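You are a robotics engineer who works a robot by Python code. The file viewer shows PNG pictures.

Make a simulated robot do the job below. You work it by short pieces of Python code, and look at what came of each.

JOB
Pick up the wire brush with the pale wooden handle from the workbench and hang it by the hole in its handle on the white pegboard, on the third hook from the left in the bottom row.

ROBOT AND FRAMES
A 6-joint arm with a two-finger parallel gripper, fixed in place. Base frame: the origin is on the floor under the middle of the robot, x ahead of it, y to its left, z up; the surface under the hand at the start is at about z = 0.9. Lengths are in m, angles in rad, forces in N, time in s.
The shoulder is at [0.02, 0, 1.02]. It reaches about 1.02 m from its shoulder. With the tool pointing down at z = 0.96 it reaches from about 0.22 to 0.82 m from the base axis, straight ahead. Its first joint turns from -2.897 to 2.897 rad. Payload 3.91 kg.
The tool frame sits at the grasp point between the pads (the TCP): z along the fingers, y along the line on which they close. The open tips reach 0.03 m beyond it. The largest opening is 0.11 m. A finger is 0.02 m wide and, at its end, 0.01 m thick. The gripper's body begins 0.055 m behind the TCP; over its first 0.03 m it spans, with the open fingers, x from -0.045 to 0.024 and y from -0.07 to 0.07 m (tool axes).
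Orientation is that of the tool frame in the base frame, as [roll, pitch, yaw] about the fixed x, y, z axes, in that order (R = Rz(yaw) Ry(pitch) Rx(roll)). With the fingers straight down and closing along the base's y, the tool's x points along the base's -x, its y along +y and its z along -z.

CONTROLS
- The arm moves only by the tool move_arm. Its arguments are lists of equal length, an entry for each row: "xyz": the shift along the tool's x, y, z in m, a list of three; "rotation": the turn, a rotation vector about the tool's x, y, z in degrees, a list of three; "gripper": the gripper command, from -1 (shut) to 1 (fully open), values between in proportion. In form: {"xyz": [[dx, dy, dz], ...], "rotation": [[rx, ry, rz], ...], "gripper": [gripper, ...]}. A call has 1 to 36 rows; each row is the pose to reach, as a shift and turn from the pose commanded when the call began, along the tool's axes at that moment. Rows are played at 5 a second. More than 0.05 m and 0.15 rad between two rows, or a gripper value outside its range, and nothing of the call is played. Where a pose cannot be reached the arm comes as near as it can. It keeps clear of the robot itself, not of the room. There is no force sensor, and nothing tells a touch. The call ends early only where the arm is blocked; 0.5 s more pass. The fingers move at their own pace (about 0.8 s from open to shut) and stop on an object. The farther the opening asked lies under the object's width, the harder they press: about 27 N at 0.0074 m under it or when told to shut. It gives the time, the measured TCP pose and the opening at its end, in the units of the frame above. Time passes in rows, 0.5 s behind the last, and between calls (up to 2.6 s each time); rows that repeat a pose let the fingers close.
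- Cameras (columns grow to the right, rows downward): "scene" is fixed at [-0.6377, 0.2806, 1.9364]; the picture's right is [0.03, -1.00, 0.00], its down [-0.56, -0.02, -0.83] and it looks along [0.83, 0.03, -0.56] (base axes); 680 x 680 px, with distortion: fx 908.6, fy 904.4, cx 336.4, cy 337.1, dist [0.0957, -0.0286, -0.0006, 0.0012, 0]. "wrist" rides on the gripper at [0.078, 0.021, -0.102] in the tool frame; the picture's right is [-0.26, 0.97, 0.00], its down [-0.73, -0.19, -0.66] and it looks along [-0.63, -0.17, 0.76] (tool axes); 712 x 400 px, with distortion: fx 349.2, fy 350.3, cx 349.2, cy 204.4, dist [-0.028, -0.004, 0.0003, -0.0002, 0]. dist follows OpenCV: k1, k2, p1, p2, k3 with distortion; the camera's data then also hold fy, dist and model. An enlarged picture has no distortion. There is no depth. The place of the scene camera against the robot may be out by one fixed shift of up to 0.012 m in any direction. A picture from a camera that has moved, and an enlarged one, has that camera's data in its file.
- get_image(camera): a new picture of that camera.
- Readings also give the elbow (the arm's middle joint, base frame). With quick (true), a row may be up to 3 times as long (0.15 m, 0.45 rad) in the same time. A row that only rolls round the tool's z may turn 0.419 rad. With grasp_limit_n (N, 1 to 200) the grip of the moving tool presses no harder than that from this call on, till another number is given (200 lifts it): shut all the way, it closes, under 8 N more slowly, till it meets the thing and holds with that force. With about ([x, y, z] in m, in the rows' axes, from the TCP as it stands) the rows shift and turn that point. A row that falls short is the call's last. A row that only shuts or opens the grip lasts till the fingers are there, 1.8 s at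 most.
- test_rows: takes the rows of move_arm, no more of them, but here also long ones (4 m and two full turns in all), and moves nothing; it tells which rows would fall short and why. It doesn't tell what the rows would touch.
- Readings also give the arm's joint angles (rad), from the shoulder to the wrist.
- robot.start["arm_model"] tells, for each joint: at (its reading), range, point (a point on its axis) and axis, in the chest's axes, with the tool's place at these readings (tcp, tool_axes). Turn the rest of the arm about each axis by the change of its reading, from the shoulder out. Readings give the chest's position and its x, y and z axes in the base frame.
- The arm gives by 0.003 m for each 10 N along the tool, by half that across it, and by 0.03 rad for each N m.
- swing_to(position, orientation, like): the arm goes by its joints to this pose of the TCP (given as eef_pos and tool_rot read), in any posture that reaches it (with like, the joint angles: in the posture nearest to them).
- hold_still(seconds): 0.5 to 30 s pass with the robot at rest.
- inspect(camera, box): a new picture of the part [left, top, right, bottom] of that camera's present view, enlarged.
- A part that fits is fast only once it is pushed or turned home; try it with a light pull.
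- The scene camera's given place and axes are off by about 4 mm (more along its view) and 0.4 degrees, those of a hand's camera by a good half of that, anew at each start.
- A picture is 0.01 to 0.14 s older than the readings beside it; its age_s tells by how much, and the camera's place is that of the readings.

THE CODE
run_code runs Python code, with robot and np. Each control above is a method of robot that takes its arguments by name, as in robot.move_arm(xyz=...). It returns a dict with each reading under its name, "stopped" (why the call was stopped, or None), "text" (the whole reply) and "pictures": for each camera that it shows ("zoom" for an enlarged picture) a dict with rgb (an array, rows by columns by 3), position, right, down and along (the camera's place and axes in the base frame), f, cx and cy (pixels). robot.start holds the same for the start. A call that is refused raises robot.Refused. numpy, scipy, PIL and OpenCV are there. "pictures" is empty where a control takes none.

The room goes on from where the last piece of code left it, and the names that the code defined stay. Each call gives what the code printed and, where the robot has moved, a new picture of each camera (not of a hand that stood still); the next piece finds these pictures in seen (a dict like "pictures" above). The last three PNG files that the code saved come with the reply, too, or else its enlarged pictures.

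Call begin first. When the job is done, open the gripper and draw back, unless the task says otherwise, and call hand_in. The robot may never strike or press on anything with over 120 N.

Request:
begin()

```text
The code runs in /workdir/runs/start0.
time_s: 0.0
eef_pos: [0.3262, -0.0097, 1.2755]
tool_rot: [3.141, -0.001, -3.141]
grip_width: 0.1101
joint angles: [0.031, -0.147, 0.0, 1.518, 0.0, 1.77, -0.033]
elbow: [-0.0721, 0.0062, 1.4315]
chest position: [-0.0, -0.0005, 1.0202]
chest axes: [[1.0, 0.0, 0.0], [0.0, 1.0, 0.0], [0.0, 0.0, 1.0]]
at 0 s; pictures: scene, wrist
```

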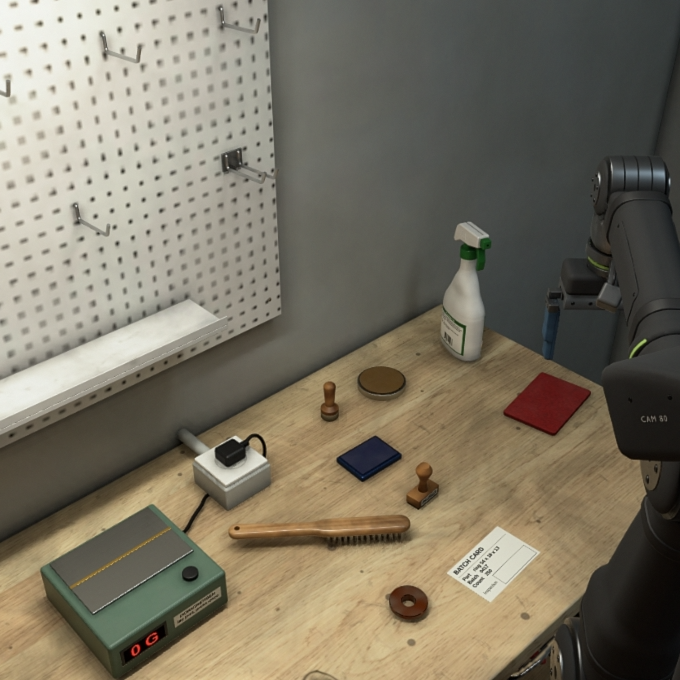

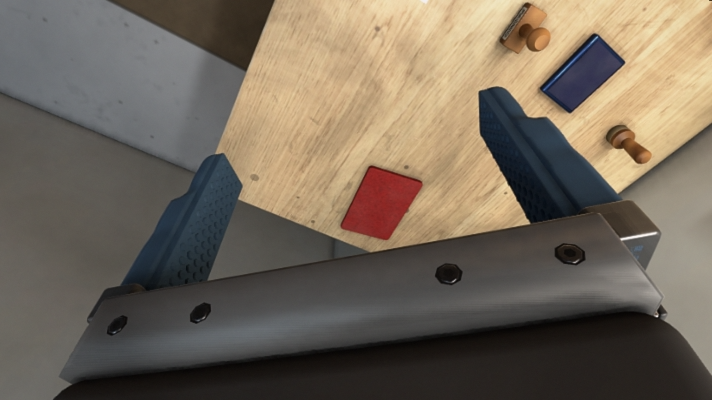

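```python
import pprint
s=robot.start
for k,v in s.items():
    if k!='pictures': print(k, v)
for c,p in s['pictures'].items():
    print(c,{k:(v if k!='rgb' else v.shape) for k,v in p.items()})
r=robot.inspect(camera='scene',box=[210,440,430,620])
print({k:(v if k!='rgb' else v.shape) for k,v in r['pictures']['zoom'].items()})
r=robot.inspect(camera='scene',box=[0,0,300,300])
```

```text
stopped None
text time_s: 0.0
eef_pos: [0.3262, -0.0097, 1.2755]
tool_rot: [3.141, -0.001, -3.141]
grip_width: 0.1101
joint angles: [0.031, -0.147, 0.0, 1.518, 0.0, 1.77, -0.033]
elbow: [-0.0721, 0.0062, 1.4315]
chest position: [-0.0, -0.0005, 1.0202]
chest axes: [[1.0, 0.0, 0.0], [0.0, 1.0, 0.0], [0.0, 0.0, 1.0]]
time_s 0.0
eef_pos [0.3262, -0.0097, 1.2755]
tool_rot [3.141, -0.001, -3.141]
grip_width 0.1101
joint angles [0.031, -0.147, 0.0, 1.518, 0.0, 1.77, -0.033]
elbow [-0.0721, 0.0062, 1.4315]
chest position [-0.0, -0.0005, 1.0202]
chest axes [[1.0, 0.0, 0.0], [0.0, 1.0, 0.0], [0.0, 0.0, 1.0]]
arm_model {'at': [0.03194, -0.14661, 0.0, 1.51791, -0.00035, 1.77029, -0.03246], 'range': [[-2.86234, 2.86234], [-1.46608, 2.05949], [0.0, 0.0], [0.03491, 2.6529], [-2.86234, 2.86234], [-2.00713, 2.00713], [-3.00197, 3.00197]], 'point': [[0.02, 0.0, -0.17], [0.02, 0.0, 0.0], [0.0016, 0.0006, 0.1246], [-0.071, 0.0029, 0.4111], [0.0603, -0.0013, 0.4071], [0.3268, -0.0098, 0.461], [0.3268, -0.0098, 0.391]], 'axis': [[0.0, 0.0, -1.0], [0.0319, 0.9995, 0.0], [0.0, 0.0, 0.0], [0.0319, 0.9995, 0.0], [0.9796, -0.0313, 0.1983], [0.0319, 0.9995, -0.0003], [0.0001, -0.0003, -1.0]], 'slides': [False, False, False, False, False, False, False], 'tcp': [0.3268, -0.0098, 0.256], 'tool_axes': [[-1.0, -0.0005, -0.0001], [-0.0005, 1.0, -0.0003], [0.0001, -0.0003, -1.0]]}
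scene {'position': array([-0.6377,  0.2806,  1.9364]), 'right': array([ 0.034 , -0.9994,  0.    ]), 'down': array([-0.5618, -0.0191, -0.8271]), 'along': array([ 0.8266,  0.0281, -0.5621]), 'f': 908.6, 'cx': 336.4, 'cy': 337.1, 'fy': 904.4, 'dist': array([ 0.0957, -0.0286, -0.0006,  0.0012,  0.    ]), 'model': 'radial', 'age_s': 0.1, 'rgb': (680, 680, 3)}
wrist {'position': array([0.2476, 0.0113, 1.3787]), 'right': array([2.575e-01, 9.663e-01, 3.000e-04]), 'down': array([ 0.7297, -0.1947,  0.6555]), 'along': array([ 0.6334, -0.1685, -0.7553]), 'f': 349.2, 'cx': 349.2, 'cy': 204.4, 'fy': 350.3, 'dist': array([-0.028 , -0.004 ,  0.0003, -0.0002,  0.    ]), 'model': 'radial', 'age_s': 0.114, 'rgb': (400, 712, 3)}
{'position': array([-0.6377,  0.2806,  1.9364]), 'right': array([ 0.034 , -0.9994,  0.    ]), 'down': array([-0.5618, -0.0191, -0.8271]), 'along': array([ 0.8266,  0.0281, -0.5621]), 'f': 2814.8, 'cx': 390.7, 'cy': -256.4, 'age_s': 0.1, 'rgb': (680, 680, 3)}
at 0 s; pictures: 002_zoom.png, 003_zoom.png
```

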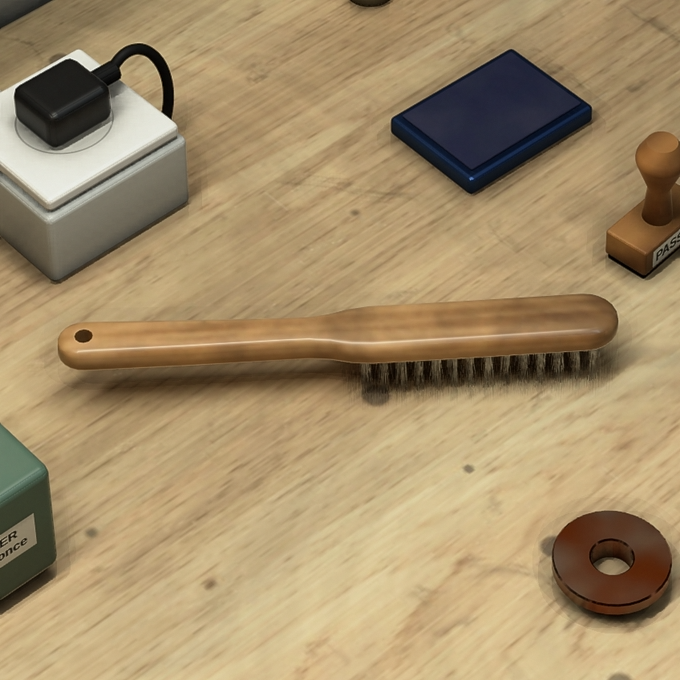

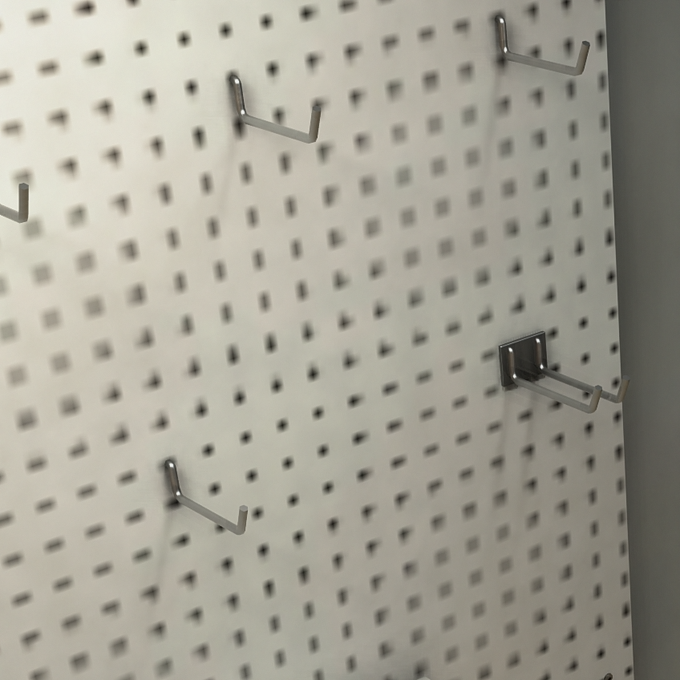

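```python
import cv2, numpy as np
from scipy.spatial.transform import Rotation as Rot
from PIL import Image
np.set_printoptions(precision=4,suppress=True)
def Kof(p):
    return np.array([[p['f'],0,p['cx']],[0,p.get('fy',p['f']),p['cy']],[0,0,1.]]), np.array(p.get('dist',np.zeros(5)),float)
def ray(p,uv):
    K,D=Kof(p)
    xy=cv2.undistortPointsIter(np.array([[uv]],float),K,D,None,None,(3,100,1e-10))[0,0] if hasattr(cv2,'undistortPointsIter') else cv2.undistortPoints(np.array([[uv]],float),K,D)[0,0]
    d=xy[0]*np.array(p['right'])+xy[1]*np.array(p['down'])+np.array(p['along'])
    return np.array(p['position']),d/np.linalg.norm(d)
def onz(p,uv,z):
    o,d=ray(p,uv); return o+d*(z-o[2])/d[2]
def onplane(p,uv,p0,n):
    o,d=ray(p,uv); return o+d*np.dot(np.array(p0)-o,n)/np.dot(d,n)
def proj(p,X):
    K,D=Kof(p); X=np.atleast_2d(X)-np.array(p['position'])
    c=np.stack([X@np.array(p['right']),X@np.array(p['down']),X@np.array(p['along'])],1)
    return cv2.projectPoints(c,np.zeros(3),np.zeros(3),K,D)[0][:,0]
def tri(obs):
    A=np.zeros((3,3));b=np.zeros(3)
    for p,uv in obs:
        o,d=ray(p,uv);M=np.eye(3)-np.outer(d,d);A+=M;b+=M@o
    X=np.linalg.solve(A,b)
    return X,[ (proj(p,X)[0]-np.array(uv)).round(1) for p,uv in obs]
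S0=robot.start['pictures']['scene'];W0=robot.start['pictures']['wrist']
for n,uv in dict(hole=(237,528),headend=(410,522),tcorner=(449,300),tback=(0,543),tback2=(250,409),tright=(604,386),tfront=(500,672),tfront2=(580,605),spray=(462,352),scale=(226,590),sock=(226,508)).items():
    print(n,onz(S0,uv,0.9))
print(tri([(S0,(423,471)),(W0,(538,39))]),tri([(S0,(329,387)),(W0,(643,156))]))
print(tri([(S0,(590,393)),(W0,(341,229))]),tri([(S0,(503,412)),(W0,(422,182))]))
```

```text
hole [0.355  0.4679 0.9   ]
headend [0.3767 0.2007 0.9   ]
tcorner [1.0374 0.0948 0.9   ]
tback [0.3163 0.8191 0.9   ]
tback2 [0.6479 0.4812 0.9   ]
tright [ 0.7403 -0.1715  0.9   ]
tfront [0.1152 0.0935 0.9   ]
tfront2 [ 0.2282 -0.0307  0.9   ]
spray [0.8422 0.0825 0.9   ]
scale [0.235  0.4683 0.9   ]
sock [0.3972 0.4907 0.9   ]
(array([0.4069, 0.1826, 0.9787]), [array([0.4, 0.4]), array([0.6, 0.3])]) (array([0.5992, 0.3343, 0.9871]), [array([0.6, 1.9]), array([1.7, 2.1])])
(array([ 0.6609, -0.1187,  0.9449]), [array([-2.9, -0.7]), array([-2.8, -0.2])]) (array([0.5924, 0.0363, 0.95  ]), [array([0.2, 0.2]), array([0.3, 0.1])])
at 0 s; pictures: none, as the robot has not moved
```

```python
from scipy.spatial.transform import Slerp
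def Rrpy(r): return Rot.from_euler('xyz',r).as_matrix()
cmd={'p':np.array(robot.start['eef_pos'],float),'R':Rrpy(robot.start['tool_rot']),'g':1.0}
last={'r':robot.start}
def rows_for(poses,g=None):
    p0,R0=cmd['p'],cmd['R']
    xyz=[(R0.T@(np.array(p)-p0)).tolist() for p,R in poses]
    rot=[np.degrees(Rot.from_matrix(R0.T@R).as_rotvec()).tolist() for p,R in poses]
    return dict(xyz=xyz,rotation=rot,gripper=[cmd['g'] if g is None else g]*len(poses))
def interp(p1,R1,step=0.03,astep=0.1,p0=None,R0=None,ease=True):
    p0=cmd['p'] if p0 is None else p0; R0=cmd['R'] if R0 is None else R0
    rv=Rot.from_matrix(R0.T@R1).as_rotvec()
    n=max(1,int(np.ceil(max(np.linalg.norm(np.array(p1)-p0)/step,np.linalg.norm(rv)/astep))))
    ts=np.arange(1,n+1)/n
    if ease and n>=3:
        w=np.array([.35,.7]+[1.]*(n-2)+[.7,.35]); ts=np.cumsum(w)/w.sum()
    return [(p0+(np.array(p1)-p0)*t,R0@Rot.from_rotvec(rv*t).as_matrix()) for t in ts]
def meas(r=None):
    r=r or last['r']; return np.array(r['eef_pos']),Rrpy(r['tool_rot'])
def play(poses,g=None,verbose=True,**kw):
    if g is not None: cmd['g']=g
    for i in range(0,len(poses),36):
        ch=poses[i:i+36]
        r=robot.move_arm(**rows_for(ch),**kw); last['r']=r
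        cmd['p'],cmd['R']=np.array(ch[-1][0]),ch[-1][1]
        p,R=meas(r)
        if r['stopped'] or np.linalg.norm(p-cmd['p'])>0.01:
            print('!!! STOP',r['stopped'],r['text']); return r
    if verbose: print('t',r['time_s'],'p',p,'err mm',((p-cmd['p'])*1e3).round(1),'rot err deg',np.degrees(Rot.from_matrix(R@cmd['R'].T).as_rotvec()).round(2),'w',r['grip_width'],'q',r['joint angles'])
    return r
def goto(p,R=None,g=None,step=0.03,astep=0.1,**kw):
    return play(interp(p,cmd['R'] if R is None else R,step,astep),g,**kw)
def test(poses):
    r=robot.test_rows(**rows_for(poses)); print(r['text'])
def Rtool(az,tilt,roll=0):
    # az: heading of the tool's -x when pointing down; tilt: lean of fingers from straight down toward that heading
    return (Rot.from_euler('z',az,degrees=True)*Rot.from_euler('y',-tilt,degrees=True)).as_matrix()@np.diag([-1.,1,-1])@Rot.from_euler('z',roll,degrees=True).as_matrix()
print(Rtool(60,55))
test(interp([0.17,0.30,1.35],Rtool(65,55)))
```

```text
[[-0.2868 -0.866   0.4096]
 [-0.4967  0.5     0.7094]
 [-0.8192  0.     -0.5736]]
would fall short: row 2, 3, 4, 5, 6, 7, 8, 9, 10, 11, 12, 13, 14, 15, 16, 17 (row 2: the arm would meet the robot's body; short by 0.013 m and 0.052 rad; another posture of the arm reaches the last pose)
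at 0 s; pictures: scene, wrist
```

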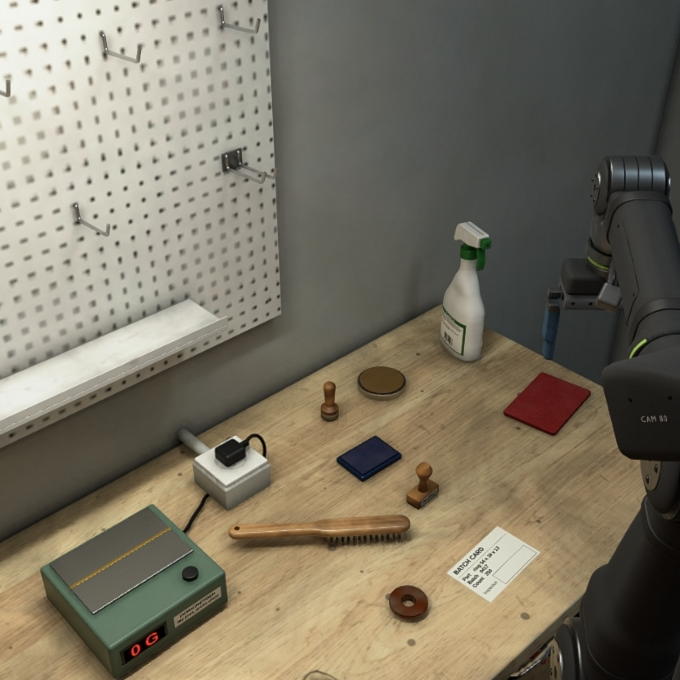

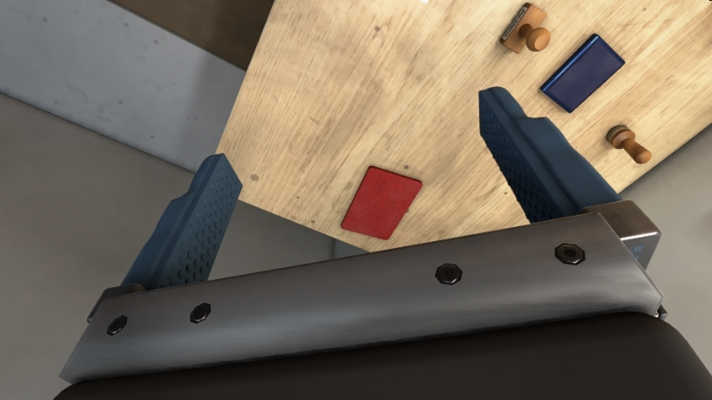

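```python
AM=robot.start['arm_model']; CH=np.array(robot.start['chest position'])
def fk(q,allj=False):
    R=np.eye(3);t=np.zeros(3);pts=[]
    for i in range(7):
        a=np.array(AM['axis'][i]);c=np.array(AM['point'][i])
        pts.append(R@c+t+CH)
        if np.linalg.norm(a)<.5: continue
        Ri=Rot.from_rotvec(a/np.linalg.norm(a)*(q[i]-AM['at'][i])).as_matrix()
        t=t+R@(c-Ri@c);R=R@Ri
    T=Rot.from_matrix(np.array(AM['tool_axes']).T).as_matrix()
    out=(R@np.array(AM['tcp'])+t+CH,R@T)
    return out+(np.array(pts),) if allj else out
from scipy.optimize import least_squares
def ik(p,R,q0):
    idx=[0,1,3,4,5,6]
    def f(x):
        q=np.zeros(7);q[idx]=x;pp,RR=fk(q)
        return np.r_[pp-p,0.3*Rot.from_matrix(RR@R.T).as_rotvec()]
    s=least_squares(f,np.array(q0)[idx]);q=np.zeros(7);q[idx]=s.x
    return q,np.linalg.norm(s.fun)
print(fk(robot.start['joint angles'],True))
def arc(az0,az1,r0,r1,z0,z1,t0,t1,n):
    out=[]
    for t in np.arange(1,n+1)/n:
        az=az0+(az1-az0)*t;r=r0+(r1-r0)*t
        out.append((np.array([0.02+r*np.cos(np.radians(az)),r*np.sin(np.radians(az)),z0+(z1-z0)*t]),Rtool(az,t0+(t1-t0)*t)))
    return out
P=arc(-1.8,60,0.306,0.42,1.2755,1.38,0,50,16)
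q=robot.start['joint angles']
for p,R in P[::3]:
    q,e=ik(p,R,q);print(p,q,round(e,4))
test(P)
```

```text
(array([ 0.3268, -0.0099,  1.2763]), array([[-1.    , -0.002 ,  0.0007],
       [-0.002 ,  1.    ,  0.    ],
       [-0.0007,  0.    , -1.    ]]), array([[ 0.02  , -0.0005,  0.8502],
       [ 0.02  , -0.0005,  1.0202],
       [ 0.0016,  0.0001,  1.1448],
       [-0.0712,  0.0023,  1.4313],
       [ 0.0601, -0.0018,  1.4273],
       [ 0.3266, -0.01  ,  1.4813],
       [ 0.3267, -0.01  ,  1.4113]]))
[0.3329 0.0113 1.282 ] [-0.0374 -0.1566  0.      1.5117 -0.0001  1.7321  0.0015] 0.0
[0.3451 0.0789 1.3016] [-0.2397 -0.1783  0.      1.4899 -0.0004  1.612   0.0014] 0.0
[0.3419 0.1517 1.3212] [-0.4419 -0.1984  0.      1.4798 -0.0006  1.4785  0.0014] 0.0
[0.322  0.2261 1.3408] [-0.644  -0.2157  0.      1.4802 -0.0008  1.3318  0.0013] 0.0
[0.2846 0.2981 1.3604] [-0.846  -0.2289  0.      1.4894 -0.0008  1.1721  0.0011] 0.0
[0.23   0.3637 1.38  ] [-1.0479 -0.2361  0.      1.5051 -0.0008  1.      0.0009] 0.0
would fall short: row 3, 4, 5, 6, 7, 8, 9, 10, 11, 12, 13, 14, 15, 16 (row 3: the arm would meet the robot's body; short by 0.011 m and 0.035 rad; another posture of the arm reaches the last pose)
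at 0 s; pictures: scene, wrist
```

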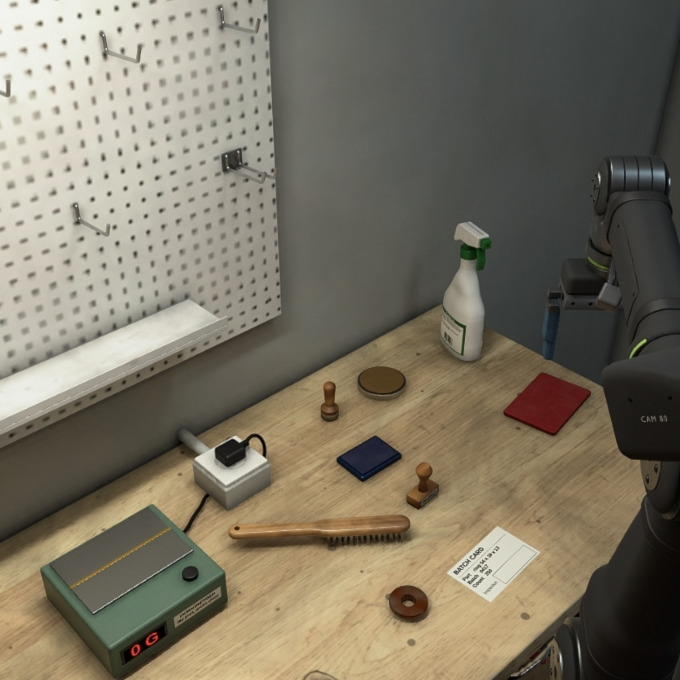

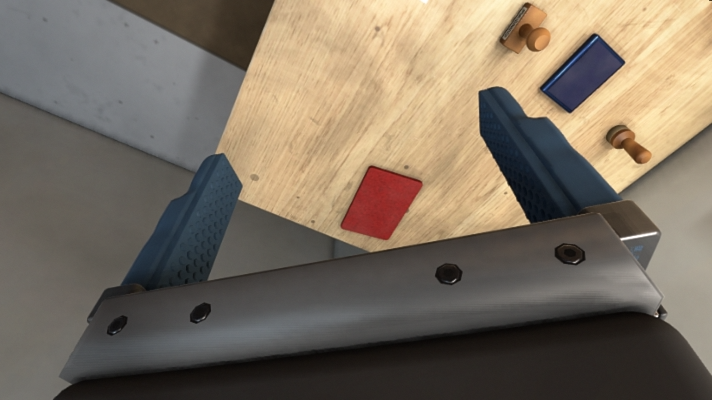

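```python
def testq(poses):
    r=robot.test_rows(**rows_for(poses)); print([l for l in r['text'].split('\n')][0])
testq(arc(-1.8,-1.8,0.306,0.42,1.2755,1.2755,0,0,4))
testq(arc(-1.8,60,0.306,0.306,1.2755,1.2755,0,0,12))
testq(arc(-1.8,-1.8,0.306,0.42,1.2755,1.2755,0,0,4)+arc(-1.8,60,0.42,0.42,1.2755,1.2755,0,0,12))
for r1,z1,t1 in [(0.42,1.38,50),(0.5,1.38,50),(0.55,1.38,50),(0.5,1.3,50),(0.5,1.45,50),(0.6,1.35,90),(0.7,1.35,90)]:
    P=arc(-1.8,-1.8,0.306,0.42,1.2755,1.2755,0,0,4)+arc(-1.8,60,0.42,0.42,1.2755,1.2755,0,0,12)+arc(60,60,0.42,r1,1.2755,z1,0,t1,12)
    print(r1,z1,t1,ik(*P[-1],[-1,0,0,1.4,0,1,0])[0]);testq(P)
```

```text
every row is in reach
every row is in reach
every row is in reach
0.42 1.38 50 [-1.0479 -0.2361  0.      1.5051 -0.0008  1.      0.0009]
every row is in reach
0.5 1.38 50 [-1.0477 -0.0498  0.      1.3613 -0.0006  0.9576  0.0007]
every row is in reach
0.55 1.38 50 [-1.0477  0.0679  0.      1.2514 -0.0006  0.9498  0.0006]
every row is in reach
0.5 1.3 50 [-1.0477 -0.0661  0.      1.5758 -0.0008  0.7593  0.0009]
every row is in reach
0.5 1.45 50 [-1.0477 -0.0043  0.      1.1392 -0.0006  1.1342  0.0006]
every row is in reach
0.6 1.35 90 [-1.0477  0.0828  0.      1.6426  0.0036 -0.1545 -0.0037]
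every row is in reach
0.7 1.35 90 [-1.0476  0.3163  0.      1.3772  0.0037 -0.1225 -0.0038]
every row is in reach
at 0 s; pictures: scene, wrist
```

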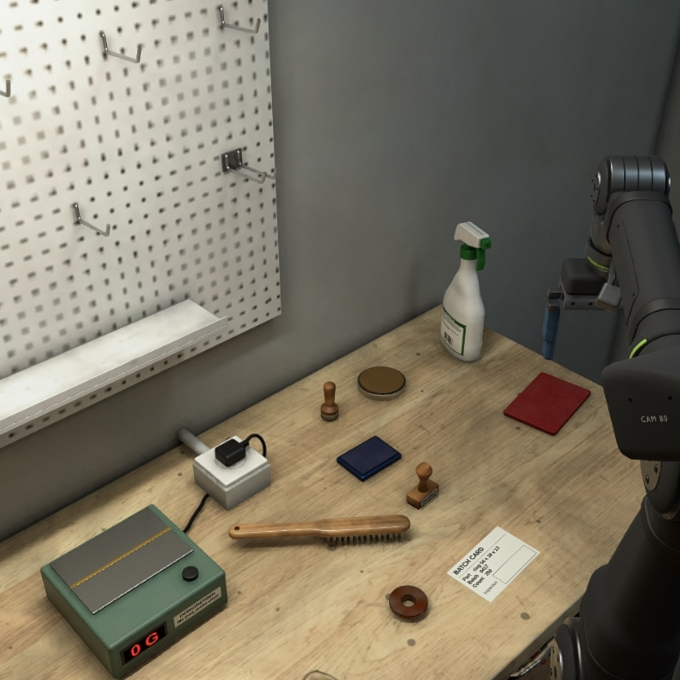

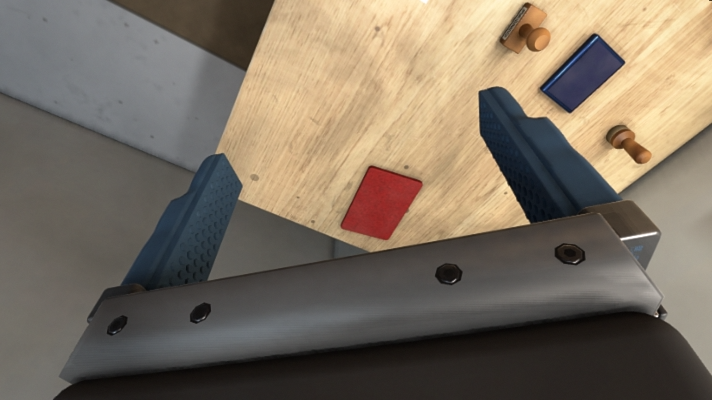

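```python
P=arc(-1.8,-1.8,0.306,0.38,1.2755,1.2755,0,0,4)+arc(-1.8,60,0.38,0.38,1.2755,1.2755,0,0,14)
testq(P)
r=play(P)
V={}
V['b0']=r['pictures']['wrist'];S1=r['pictures']['scene']
Image.fromarray(V['b0']['rgb']).save('a.png')
P=arc(60,60,0.38,0.42,1.2755,1.38,0,55,12)
testq(P)
```

```text
every row is in reach
t 4.1 p [0.2102 0.3275 1.2762] err mm [ 0.2 -1.6  0.7] rot err deg [-0.08 -0.26  0.02] w 0.1101 q [-1.047, 0.021, 0.0, 1.374, -0.005, 1.745, -0.002]
Traceback (most recent call last):
  File "code6", line 6, in <module>
    V['b0']=r['pictures']['wrist'];S1=r['pictures']['scene']
            ~~~~~~~~~~~~~^^^^^^^^^
KeyError: 'wrist'
at 4 s; pictures: scene, wrist
```

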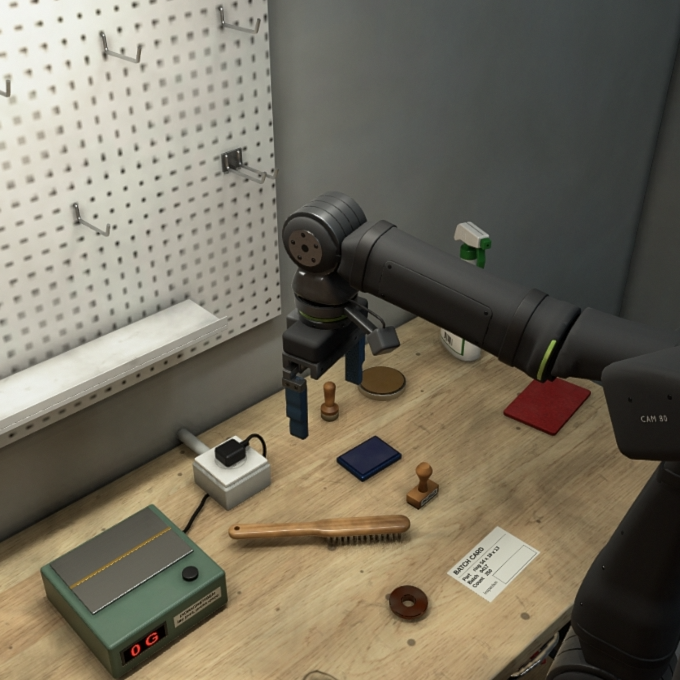

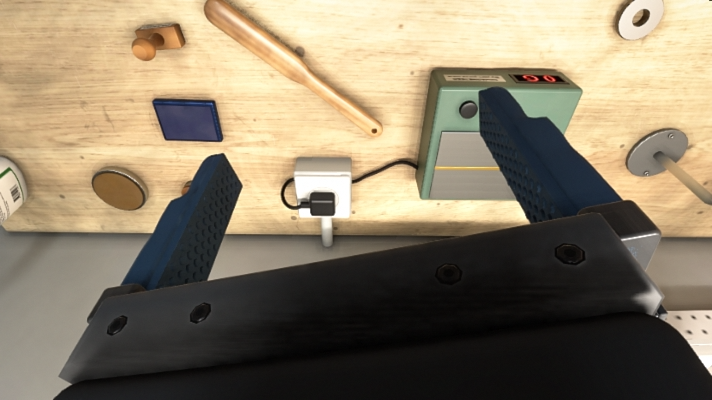

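```python
V={}
V['b0']=seen['wrist'];S1=seen['scene']
def snap(cam='wrist'):
    r=robot.get_image(camera=cam); last['r']=r if 'eef_pos' in r else last['r']; p=dict(r['pictures'][cam]); p['tcp']=meas(); return p
def zoom(cam,box):
    r=robot.inspect(camera=cam,box=[int(round(b)) for b in box]); p=dict(r['pictures']['zoom']); p['tcp']=meas(); return p
P=arc(60,60,0.38,0.44,1.2755,1.36,0,58,12)
testq(P)
r=play(P)
V['p0']=snap()
Image.fromarray(V['p0']['rgb'][::-1,::-1]).resize((1424,800),Image.LANCZOS).save('a.png')
```

```text
every row is in reach
t 6.9 p [0.2388 0.381  1.3595] err mm [-1.2 -0.1 -0.5] rot err deg [-0.2   0.03  0.13] w 0.1101 q [-1.051, -0.246, 0.0, 1.62, -0.005, 0.759, 0.003]
at 7 s; pictures: scene, wrist, a.png
```

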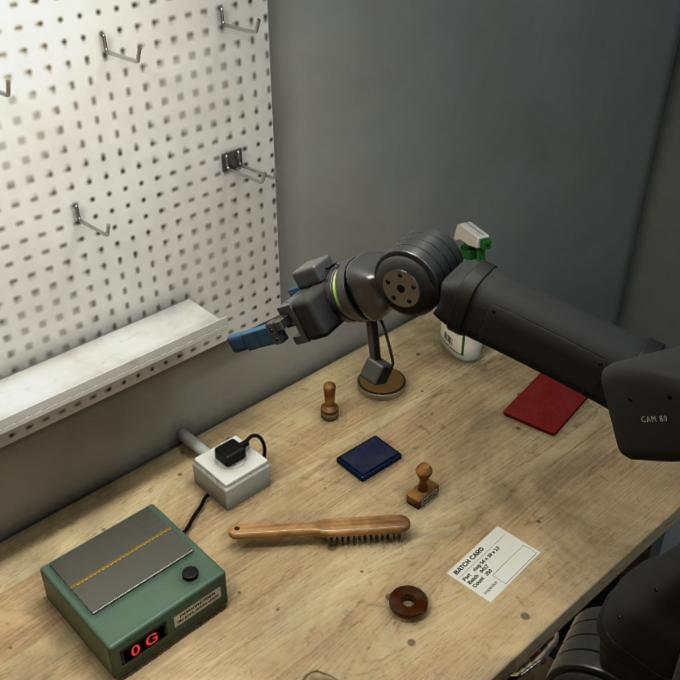

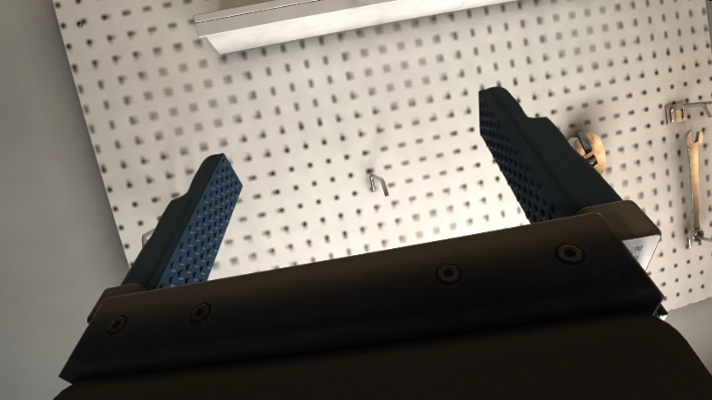

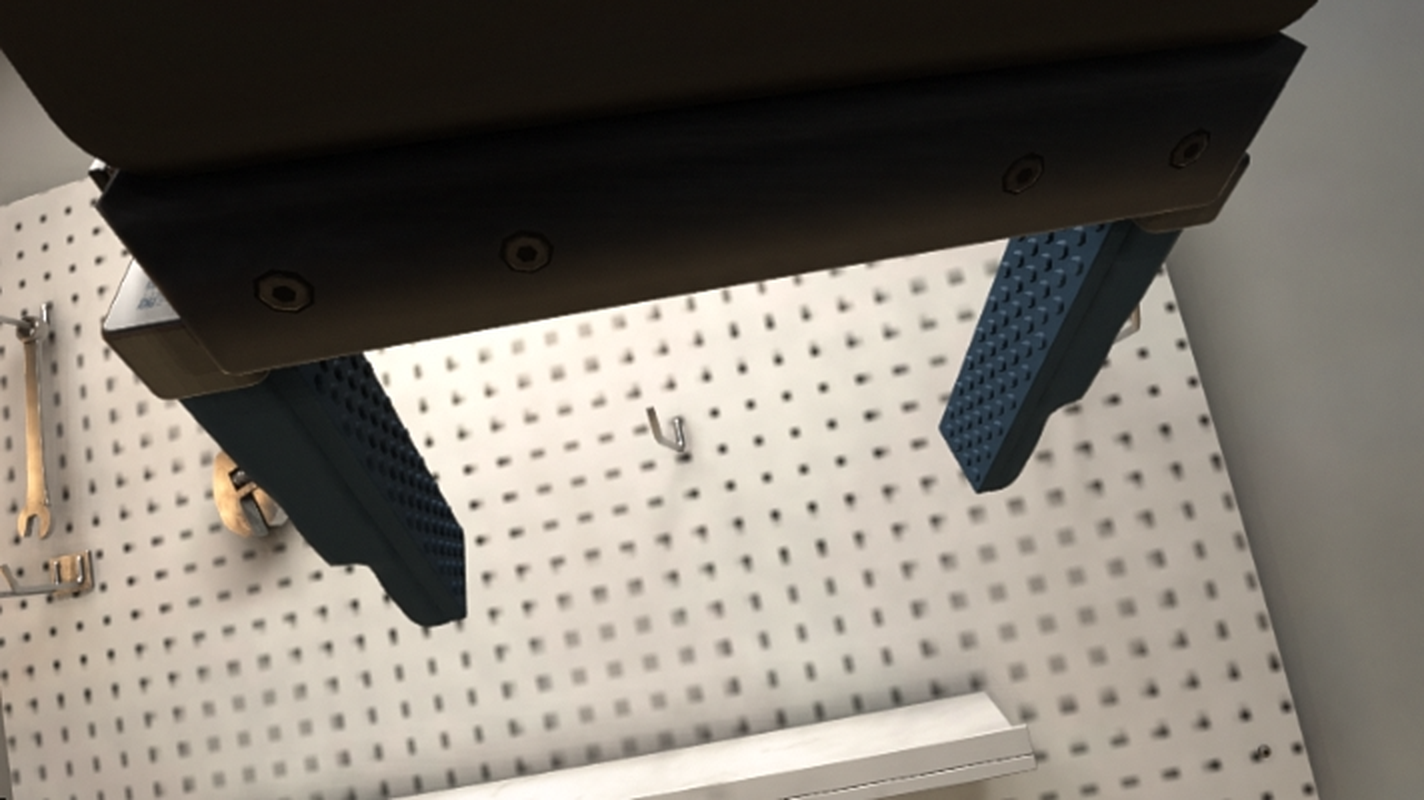

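```python
def show(p,name,flip=True,sc=2):
    a=p['rgb'][::-1,::-1] if flip else p['rgb']
    Image.fromarray(np.ascontiguousarray(a)).resize((int(a.shape[1]*sc),int(a.shape[0]*sc)),Image.LANCZOS).save(name)
print(tri([(S0,(107,224)),(V['p0'],(386.5,195))]))
P=arc(60,80,0.44,0.46,1.36,1.45,58,70,8)
testq(P)
r=play(P)
V['p1']=snap();show(V['p1'],'a.png')
P=arc(80,95,0.46,0.46,1.45,1.45,70,70,6)
testq(P)
r=play(P)
V['p2']=snap();show(V['p2'],'b.png')
```

```text
(array([0.3767, 0.606 , 1.4049]), [array([-2.5,  4.6]), array([-3.1,  5. ])])
every row is in reach
t 9.0 p [0.101  0.4538 1.4491] err mm [ 1.1  0.8 -0.9] rot err deg [-0.15  0.08 -0.01] w 0.1101 q [-1.391, -0.22, 0.0, 1.471, 0.007, 0.672, -0.005]
every row is in reach
t 10.6 p [-0.0202  0.4584  1.45  ] err mm [-0.1  0.2  0. ] rot err deg [-0.13 -0.24 -0.02] w 0.1101 q [-1.656, -0.22, 0.0, 1.47, 0.0, 0.674, -0.005]
at 11 s; pictures: scene, wrist, a.png, b.png
```

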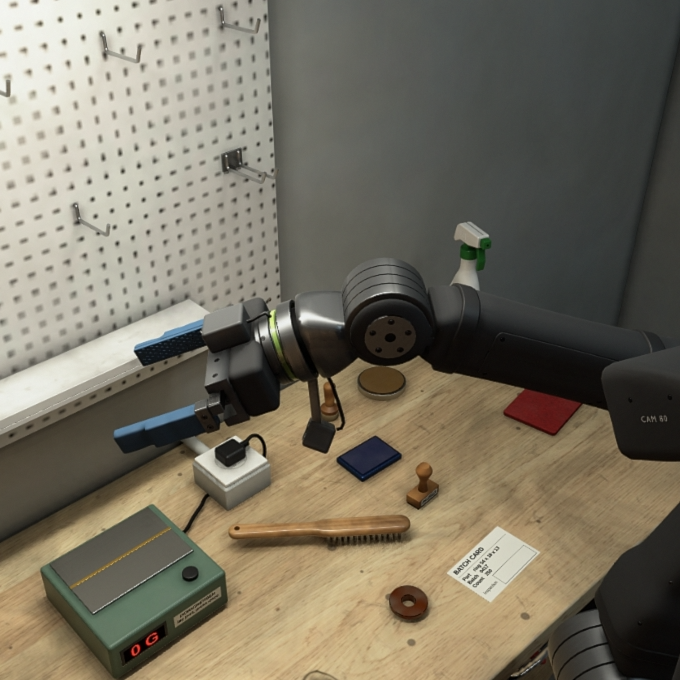

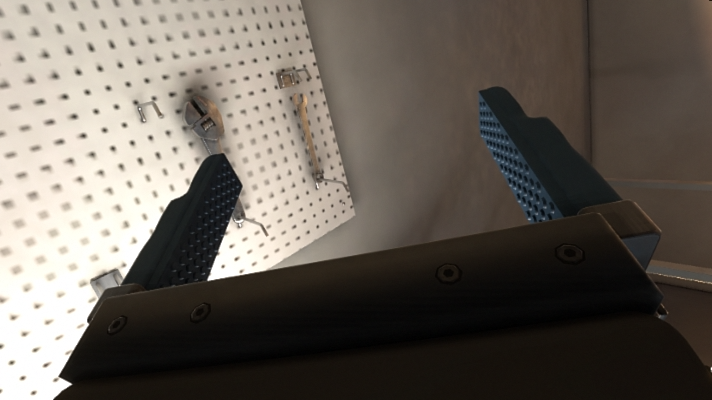

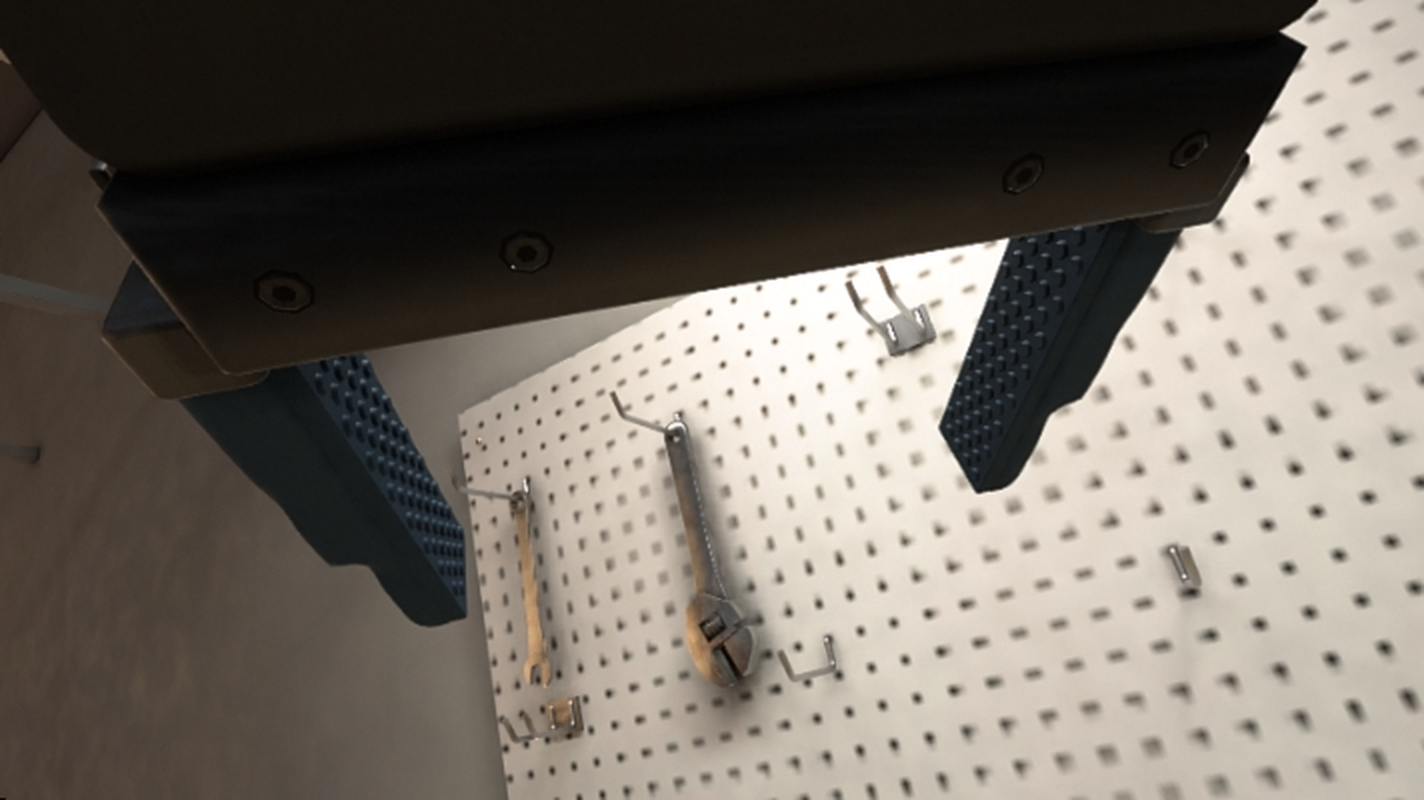

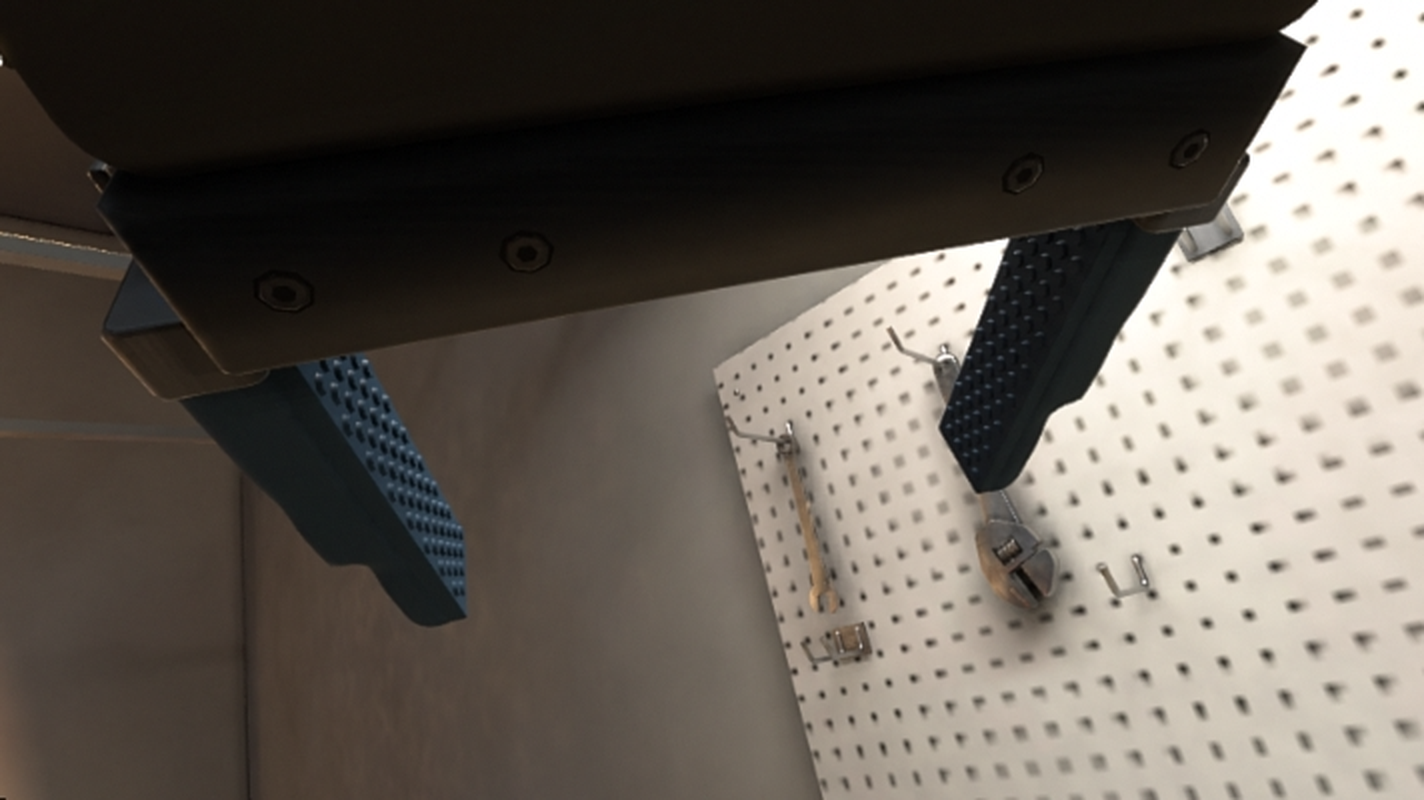

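```python
def fl(u,v): return (711.5-u/2, 399.5-v/2)   # from flipped 2x picture
pts={}
pts['h3top']=tri([(V['p0'],fl(678,421)),(V['p1'],fl(1174,550)),(S0,(75.5,205))])
pts['h3top_w']=tri([(V['p0'],fl(678,421)),(V['p1'],fl(1174,550))])
pts['h2top']=tri([(V['p1'],fl(828,640)),(V['p2'],fl(1136,559))])
pts['corner']=tri([(V['p1'],fl(459,415)),(V['p2'],fl(713,370))])
pts['h1']=tri([(V['p0'],fl(90,552)),(V['p1'],fl(578,697)),(V['p2'],fl(863,623))])
pts['screw']=tri([(V['p0'],fl(1264,751)),(S0,(262,311))])
pts['shelfc']=tri([(V['p0'],fl(1027,725)),(S0,(227,317))])
for k,v in pts.items(): print(k,v)
z=zoom('scene',[40,170,150,280]); V['sz_hook']=z
```

```text
h3top (array([0.4316, 0.6628, 1.4007]), [array([-1.3,  1.9]), array([-2.7,  4.9]), array([-4. ,  6.2])])
h3top_w (array([0.4313, 0.6677, 1.3975]), [array([ 0.4, -1.1]), array([-0.3,  1.4])])
h2top (array([0.2742, 0.8427, 1.3968]), [array([0.2, 0.6]), array([-0.3, -0.6])])
corner (array([0.0332, 1.0945, 1.7107]), [array([0. , 0.4]), array([-0.1, -0.3])])
h1 (array([0.1014, 1.0013, 1.4022]), [array([-0. , -1.2]), array([0.7, 0.9]), array([-0.6,  0.3])])
screw (array([0.6253, 0.4445, 1.1305]), [array([ 1.9, -2.4]), array([ 1.3, -1.7])])
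shelfc (array([0.4615, 0.4787, 1.214 ]), [array([-2.2,  6. ]), array([-1.3,  3.7])])
at 11 s; pictures: 033_zoom.png
```

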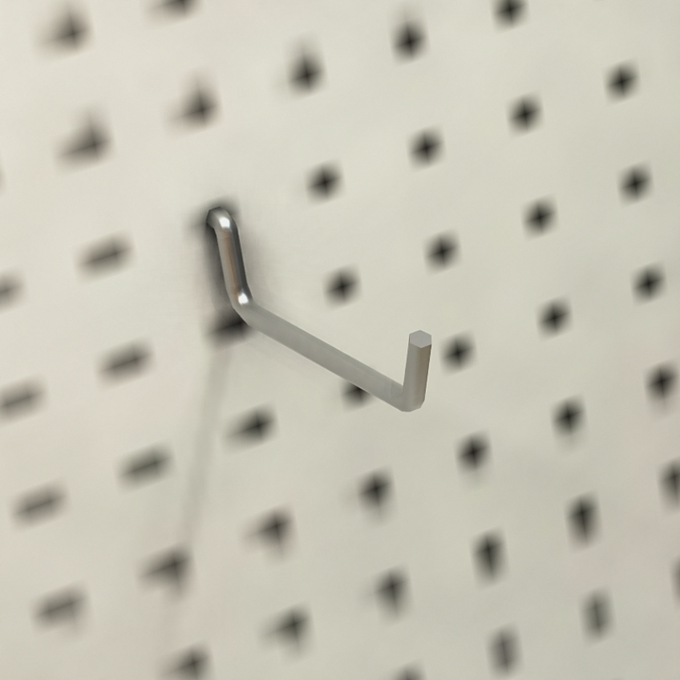

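```python
AZ=42.5
nW=np.array([np.cos(np.radians(AZ)),np.sin(np.radians(AZ)),0]); lW=np.array([-nW[1],nW[0],0]); zW=np.array([0,0,1.])
B0=np.array([0.4313,0.6677,0])+0.003*nW
def rect(p,mask=None):
    us=np.arange(0.70,-0.42,-0.001);zs=np.arange(1.78,1.02,-0.001)
    U,Z=np.meshgrid(us,zs);X=B0+U[...,None]*lW+Z[...,None]*zW
    uv=proj(p,X.reshape(-1,3)).reshape(U.shape+(2,)).astype(np.float32)
    Xc=(X-p['position']);c=Xc@p['along']; rr=np.sqrt((Xc**2).sum(-1)-c**2)/np.maximum(c,1e-3)
    im=cv2.remap(p['rgb'],uv[...,0],uv[...,1],cv2.INTER_LINEAR)
    m=cv2.remap(np.ones(p['rgb'].shape[:2],np.uint8) if mask is None else mask,uv[...,0],uv[...,1],cv2.INTER_NEAREST)*(rr<1.4)
    return im,m
wm=np.ones((400,712),np.uint8)
cv2.fillPoly(wm,[np.array([(50,400),(58,375),(100,285),(125,275),(160,205),(205,150),(228,150),(246,185),(214,276),(526,220),(476,130),(476,84),(505,82),(528,112),(552,114),(625,196),(665,230),(668,315),(712,350),(712,400)])],0)
acc=None
for p,m in [(S0,None),(V['p2'],wm),(V['p1'],wm),(V['p0'],wm)]:
    im,mm=rect(p,m)
    if acc is None: acc=np.zeros_like(im)
    acc[mm>0]=im[mm>0]
Image.fromarray(acc).save('a.png')
```

```text
code10:9: RuntimeWarning: invalid value encountered in sqrt
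  Xc=(X-p['position']);c=Xc@p['along']; rr=np.sqrt((Xc**2).sum(-1)-c**2)/np.maximum(c,1e-3)
at 11 s; pictures: a.png
```

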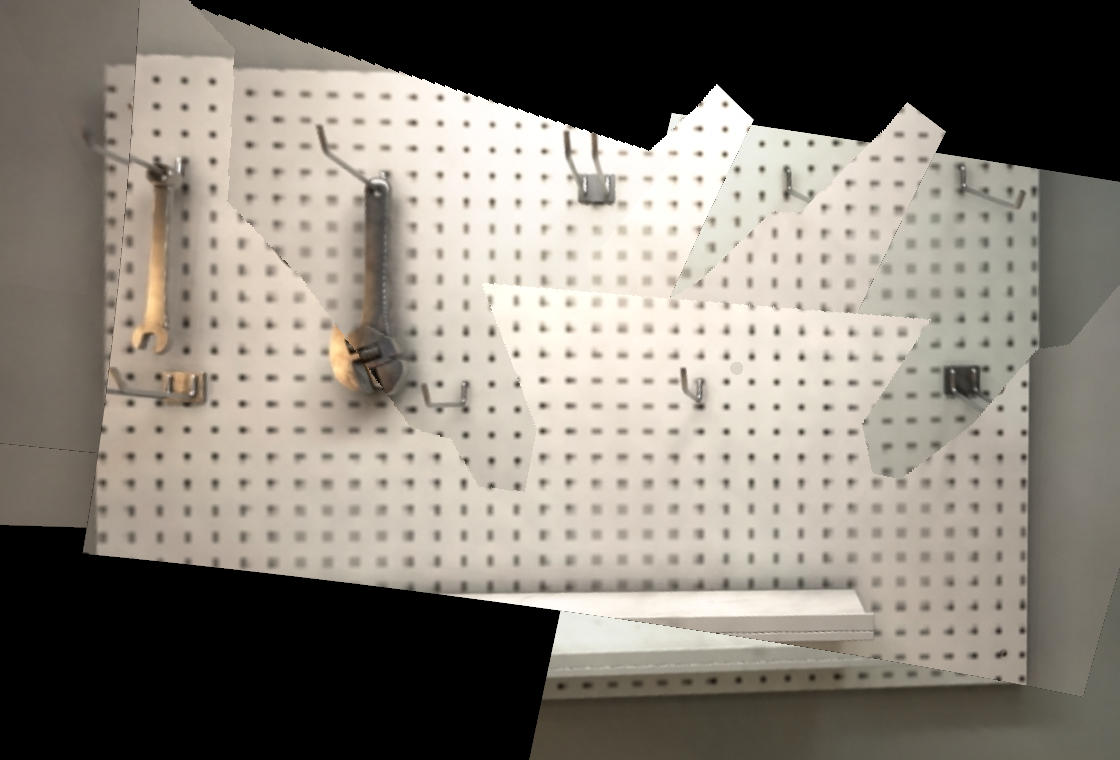

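```python
b0=V['b0']
print('hole',tri([(S0,(237,528.5)),(b0,(374,131))]))
print('head',tri([(S0,(409,521)),(b0,(207,3))]))
print('spot',tri([(S0,(331.5,547.5)),(b0,(299,51))]))
for n,uv in dict(sb=(191,299),sf=(227,317),sfb=(227,334),sb2=(0,380),sf2=(0,409),bb=(281,316)).items():
    print(n,onplane(S0,uv,B0,nW))
z=zoom('scene',[130,270,290,380])
show(V['p0'],'a.png',sc=2)
Image.fromarray(z['rgb']).save('b.png')
Image.fromarray(b0['rgb'][:200,150:450]).resize((1200,800),Image.LANCZOS).save('c.png')
```

```text
hole (array([0.2928, 0.4568, 0.9646]), [array([-0.4, -0.3]), array([-0.2, -0.6])])
head (array([0.3189, 0.2131, 0.9595]), [array([-4.3,  0.6]), array([-5.7, -4. ])])
spot (array([0.297 , 0.3227, 0.9258]), [array([-2.1, -0.5]), array([-1.6, -2.2])])
sb [0.5477 0.5451 1.1964]
sf [0.5897 0.4992 1.1371]
sfb [0.5879 0.5012 1.1049]
sb2 [0.342  0.7696 1.189 ]
sf2 [0.3355 0.7766 1.1437]
bb [0.6628 0.4195 1.0936]
at 11 s; pictures: a.png, b.png, c.png
```

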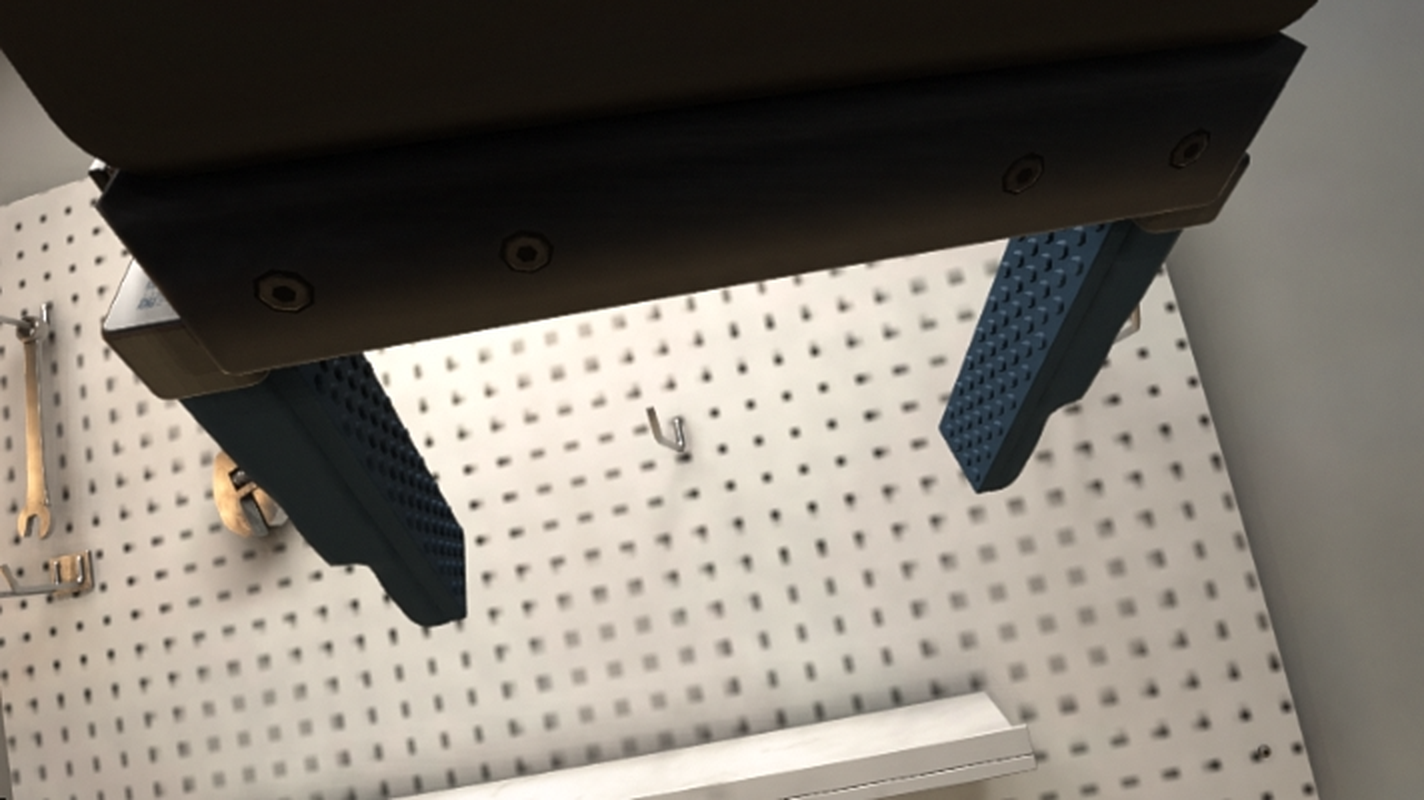

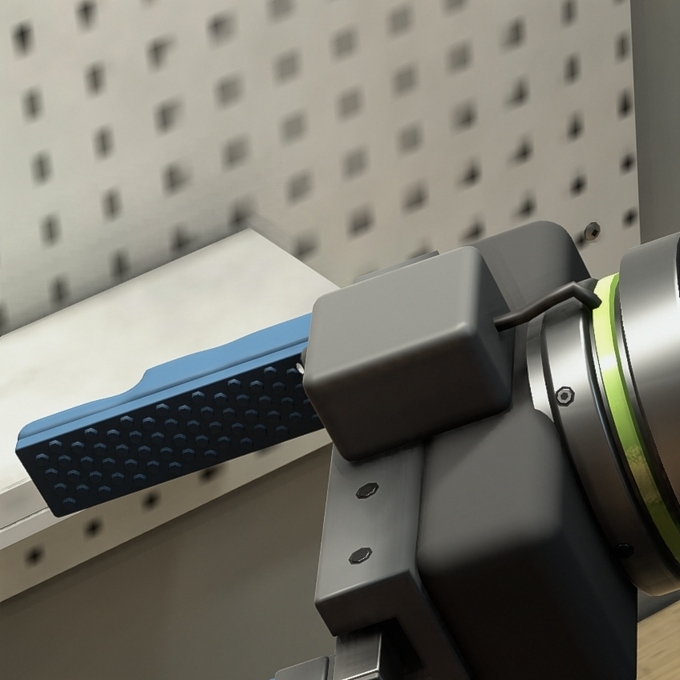

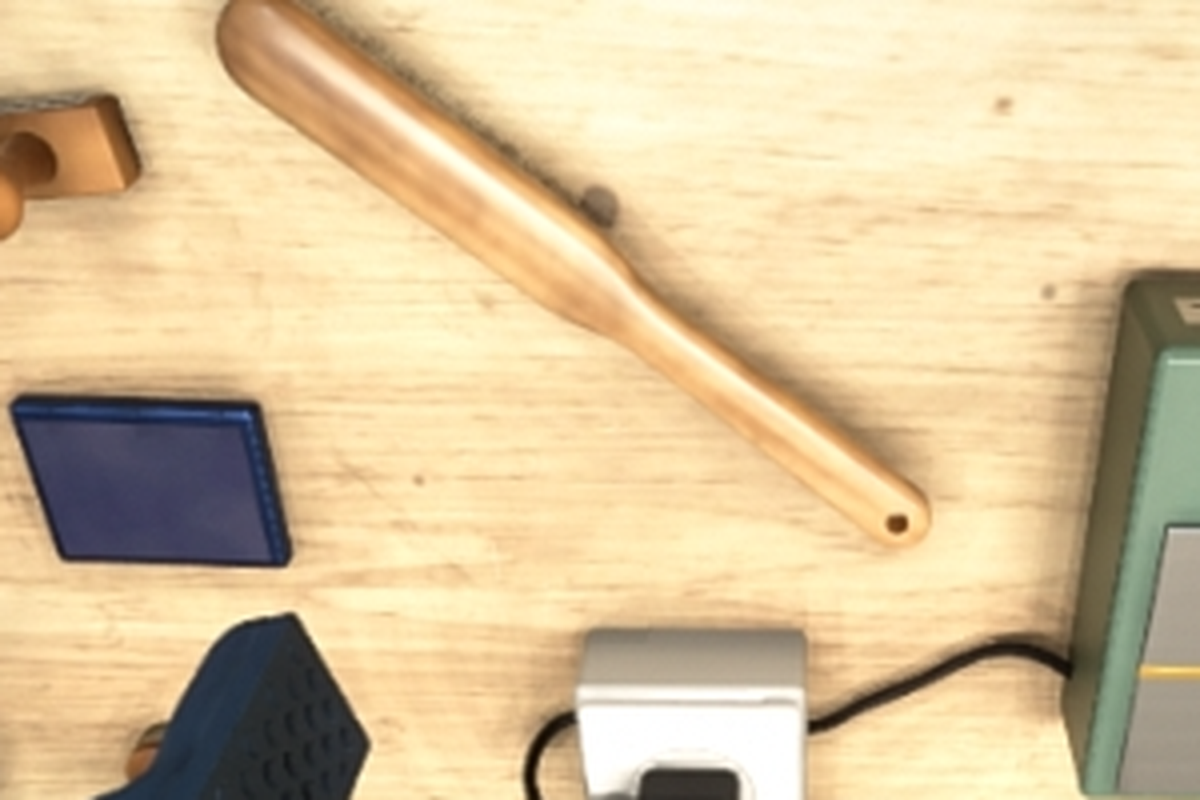

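```python
P=arc(95,80,0.46,0.44,1.45,1.36,70,35,10)
testq(P);r=play(P)
V['p3']=snap();show(V['p3'],'a.png')
P=arc(80,100,0.44,0.40,1.36,1.36,35,5,10)
testq(P);r=play(P)
V['p4']=snap();show(V['p4'],'b.png')
```

```text
every row is in reach
t 13.1 p [0.0969 0.4329 1.3601] err mm [ 0.5 -0.4  0.1] rot err deg [ 0.03 -0.22 -0.19] w 0.1101 q [-1.4, -0.093, 0.0, 1.356, -0.005, 1.267, 0.003]
every row is in reach
t 15.5 p [-0.0473  0.3925  1.3588] err mm [ 2.2 -1.4 -1.2] rot err deg [ 0.01 -0.15  0.12] w 0.1101 q [-1.744, 0.068, 0.0, 1.115, 0.0, 1.869, -0.003]
at 15 s; pictures: scene, wrist, a.png, b.png
```

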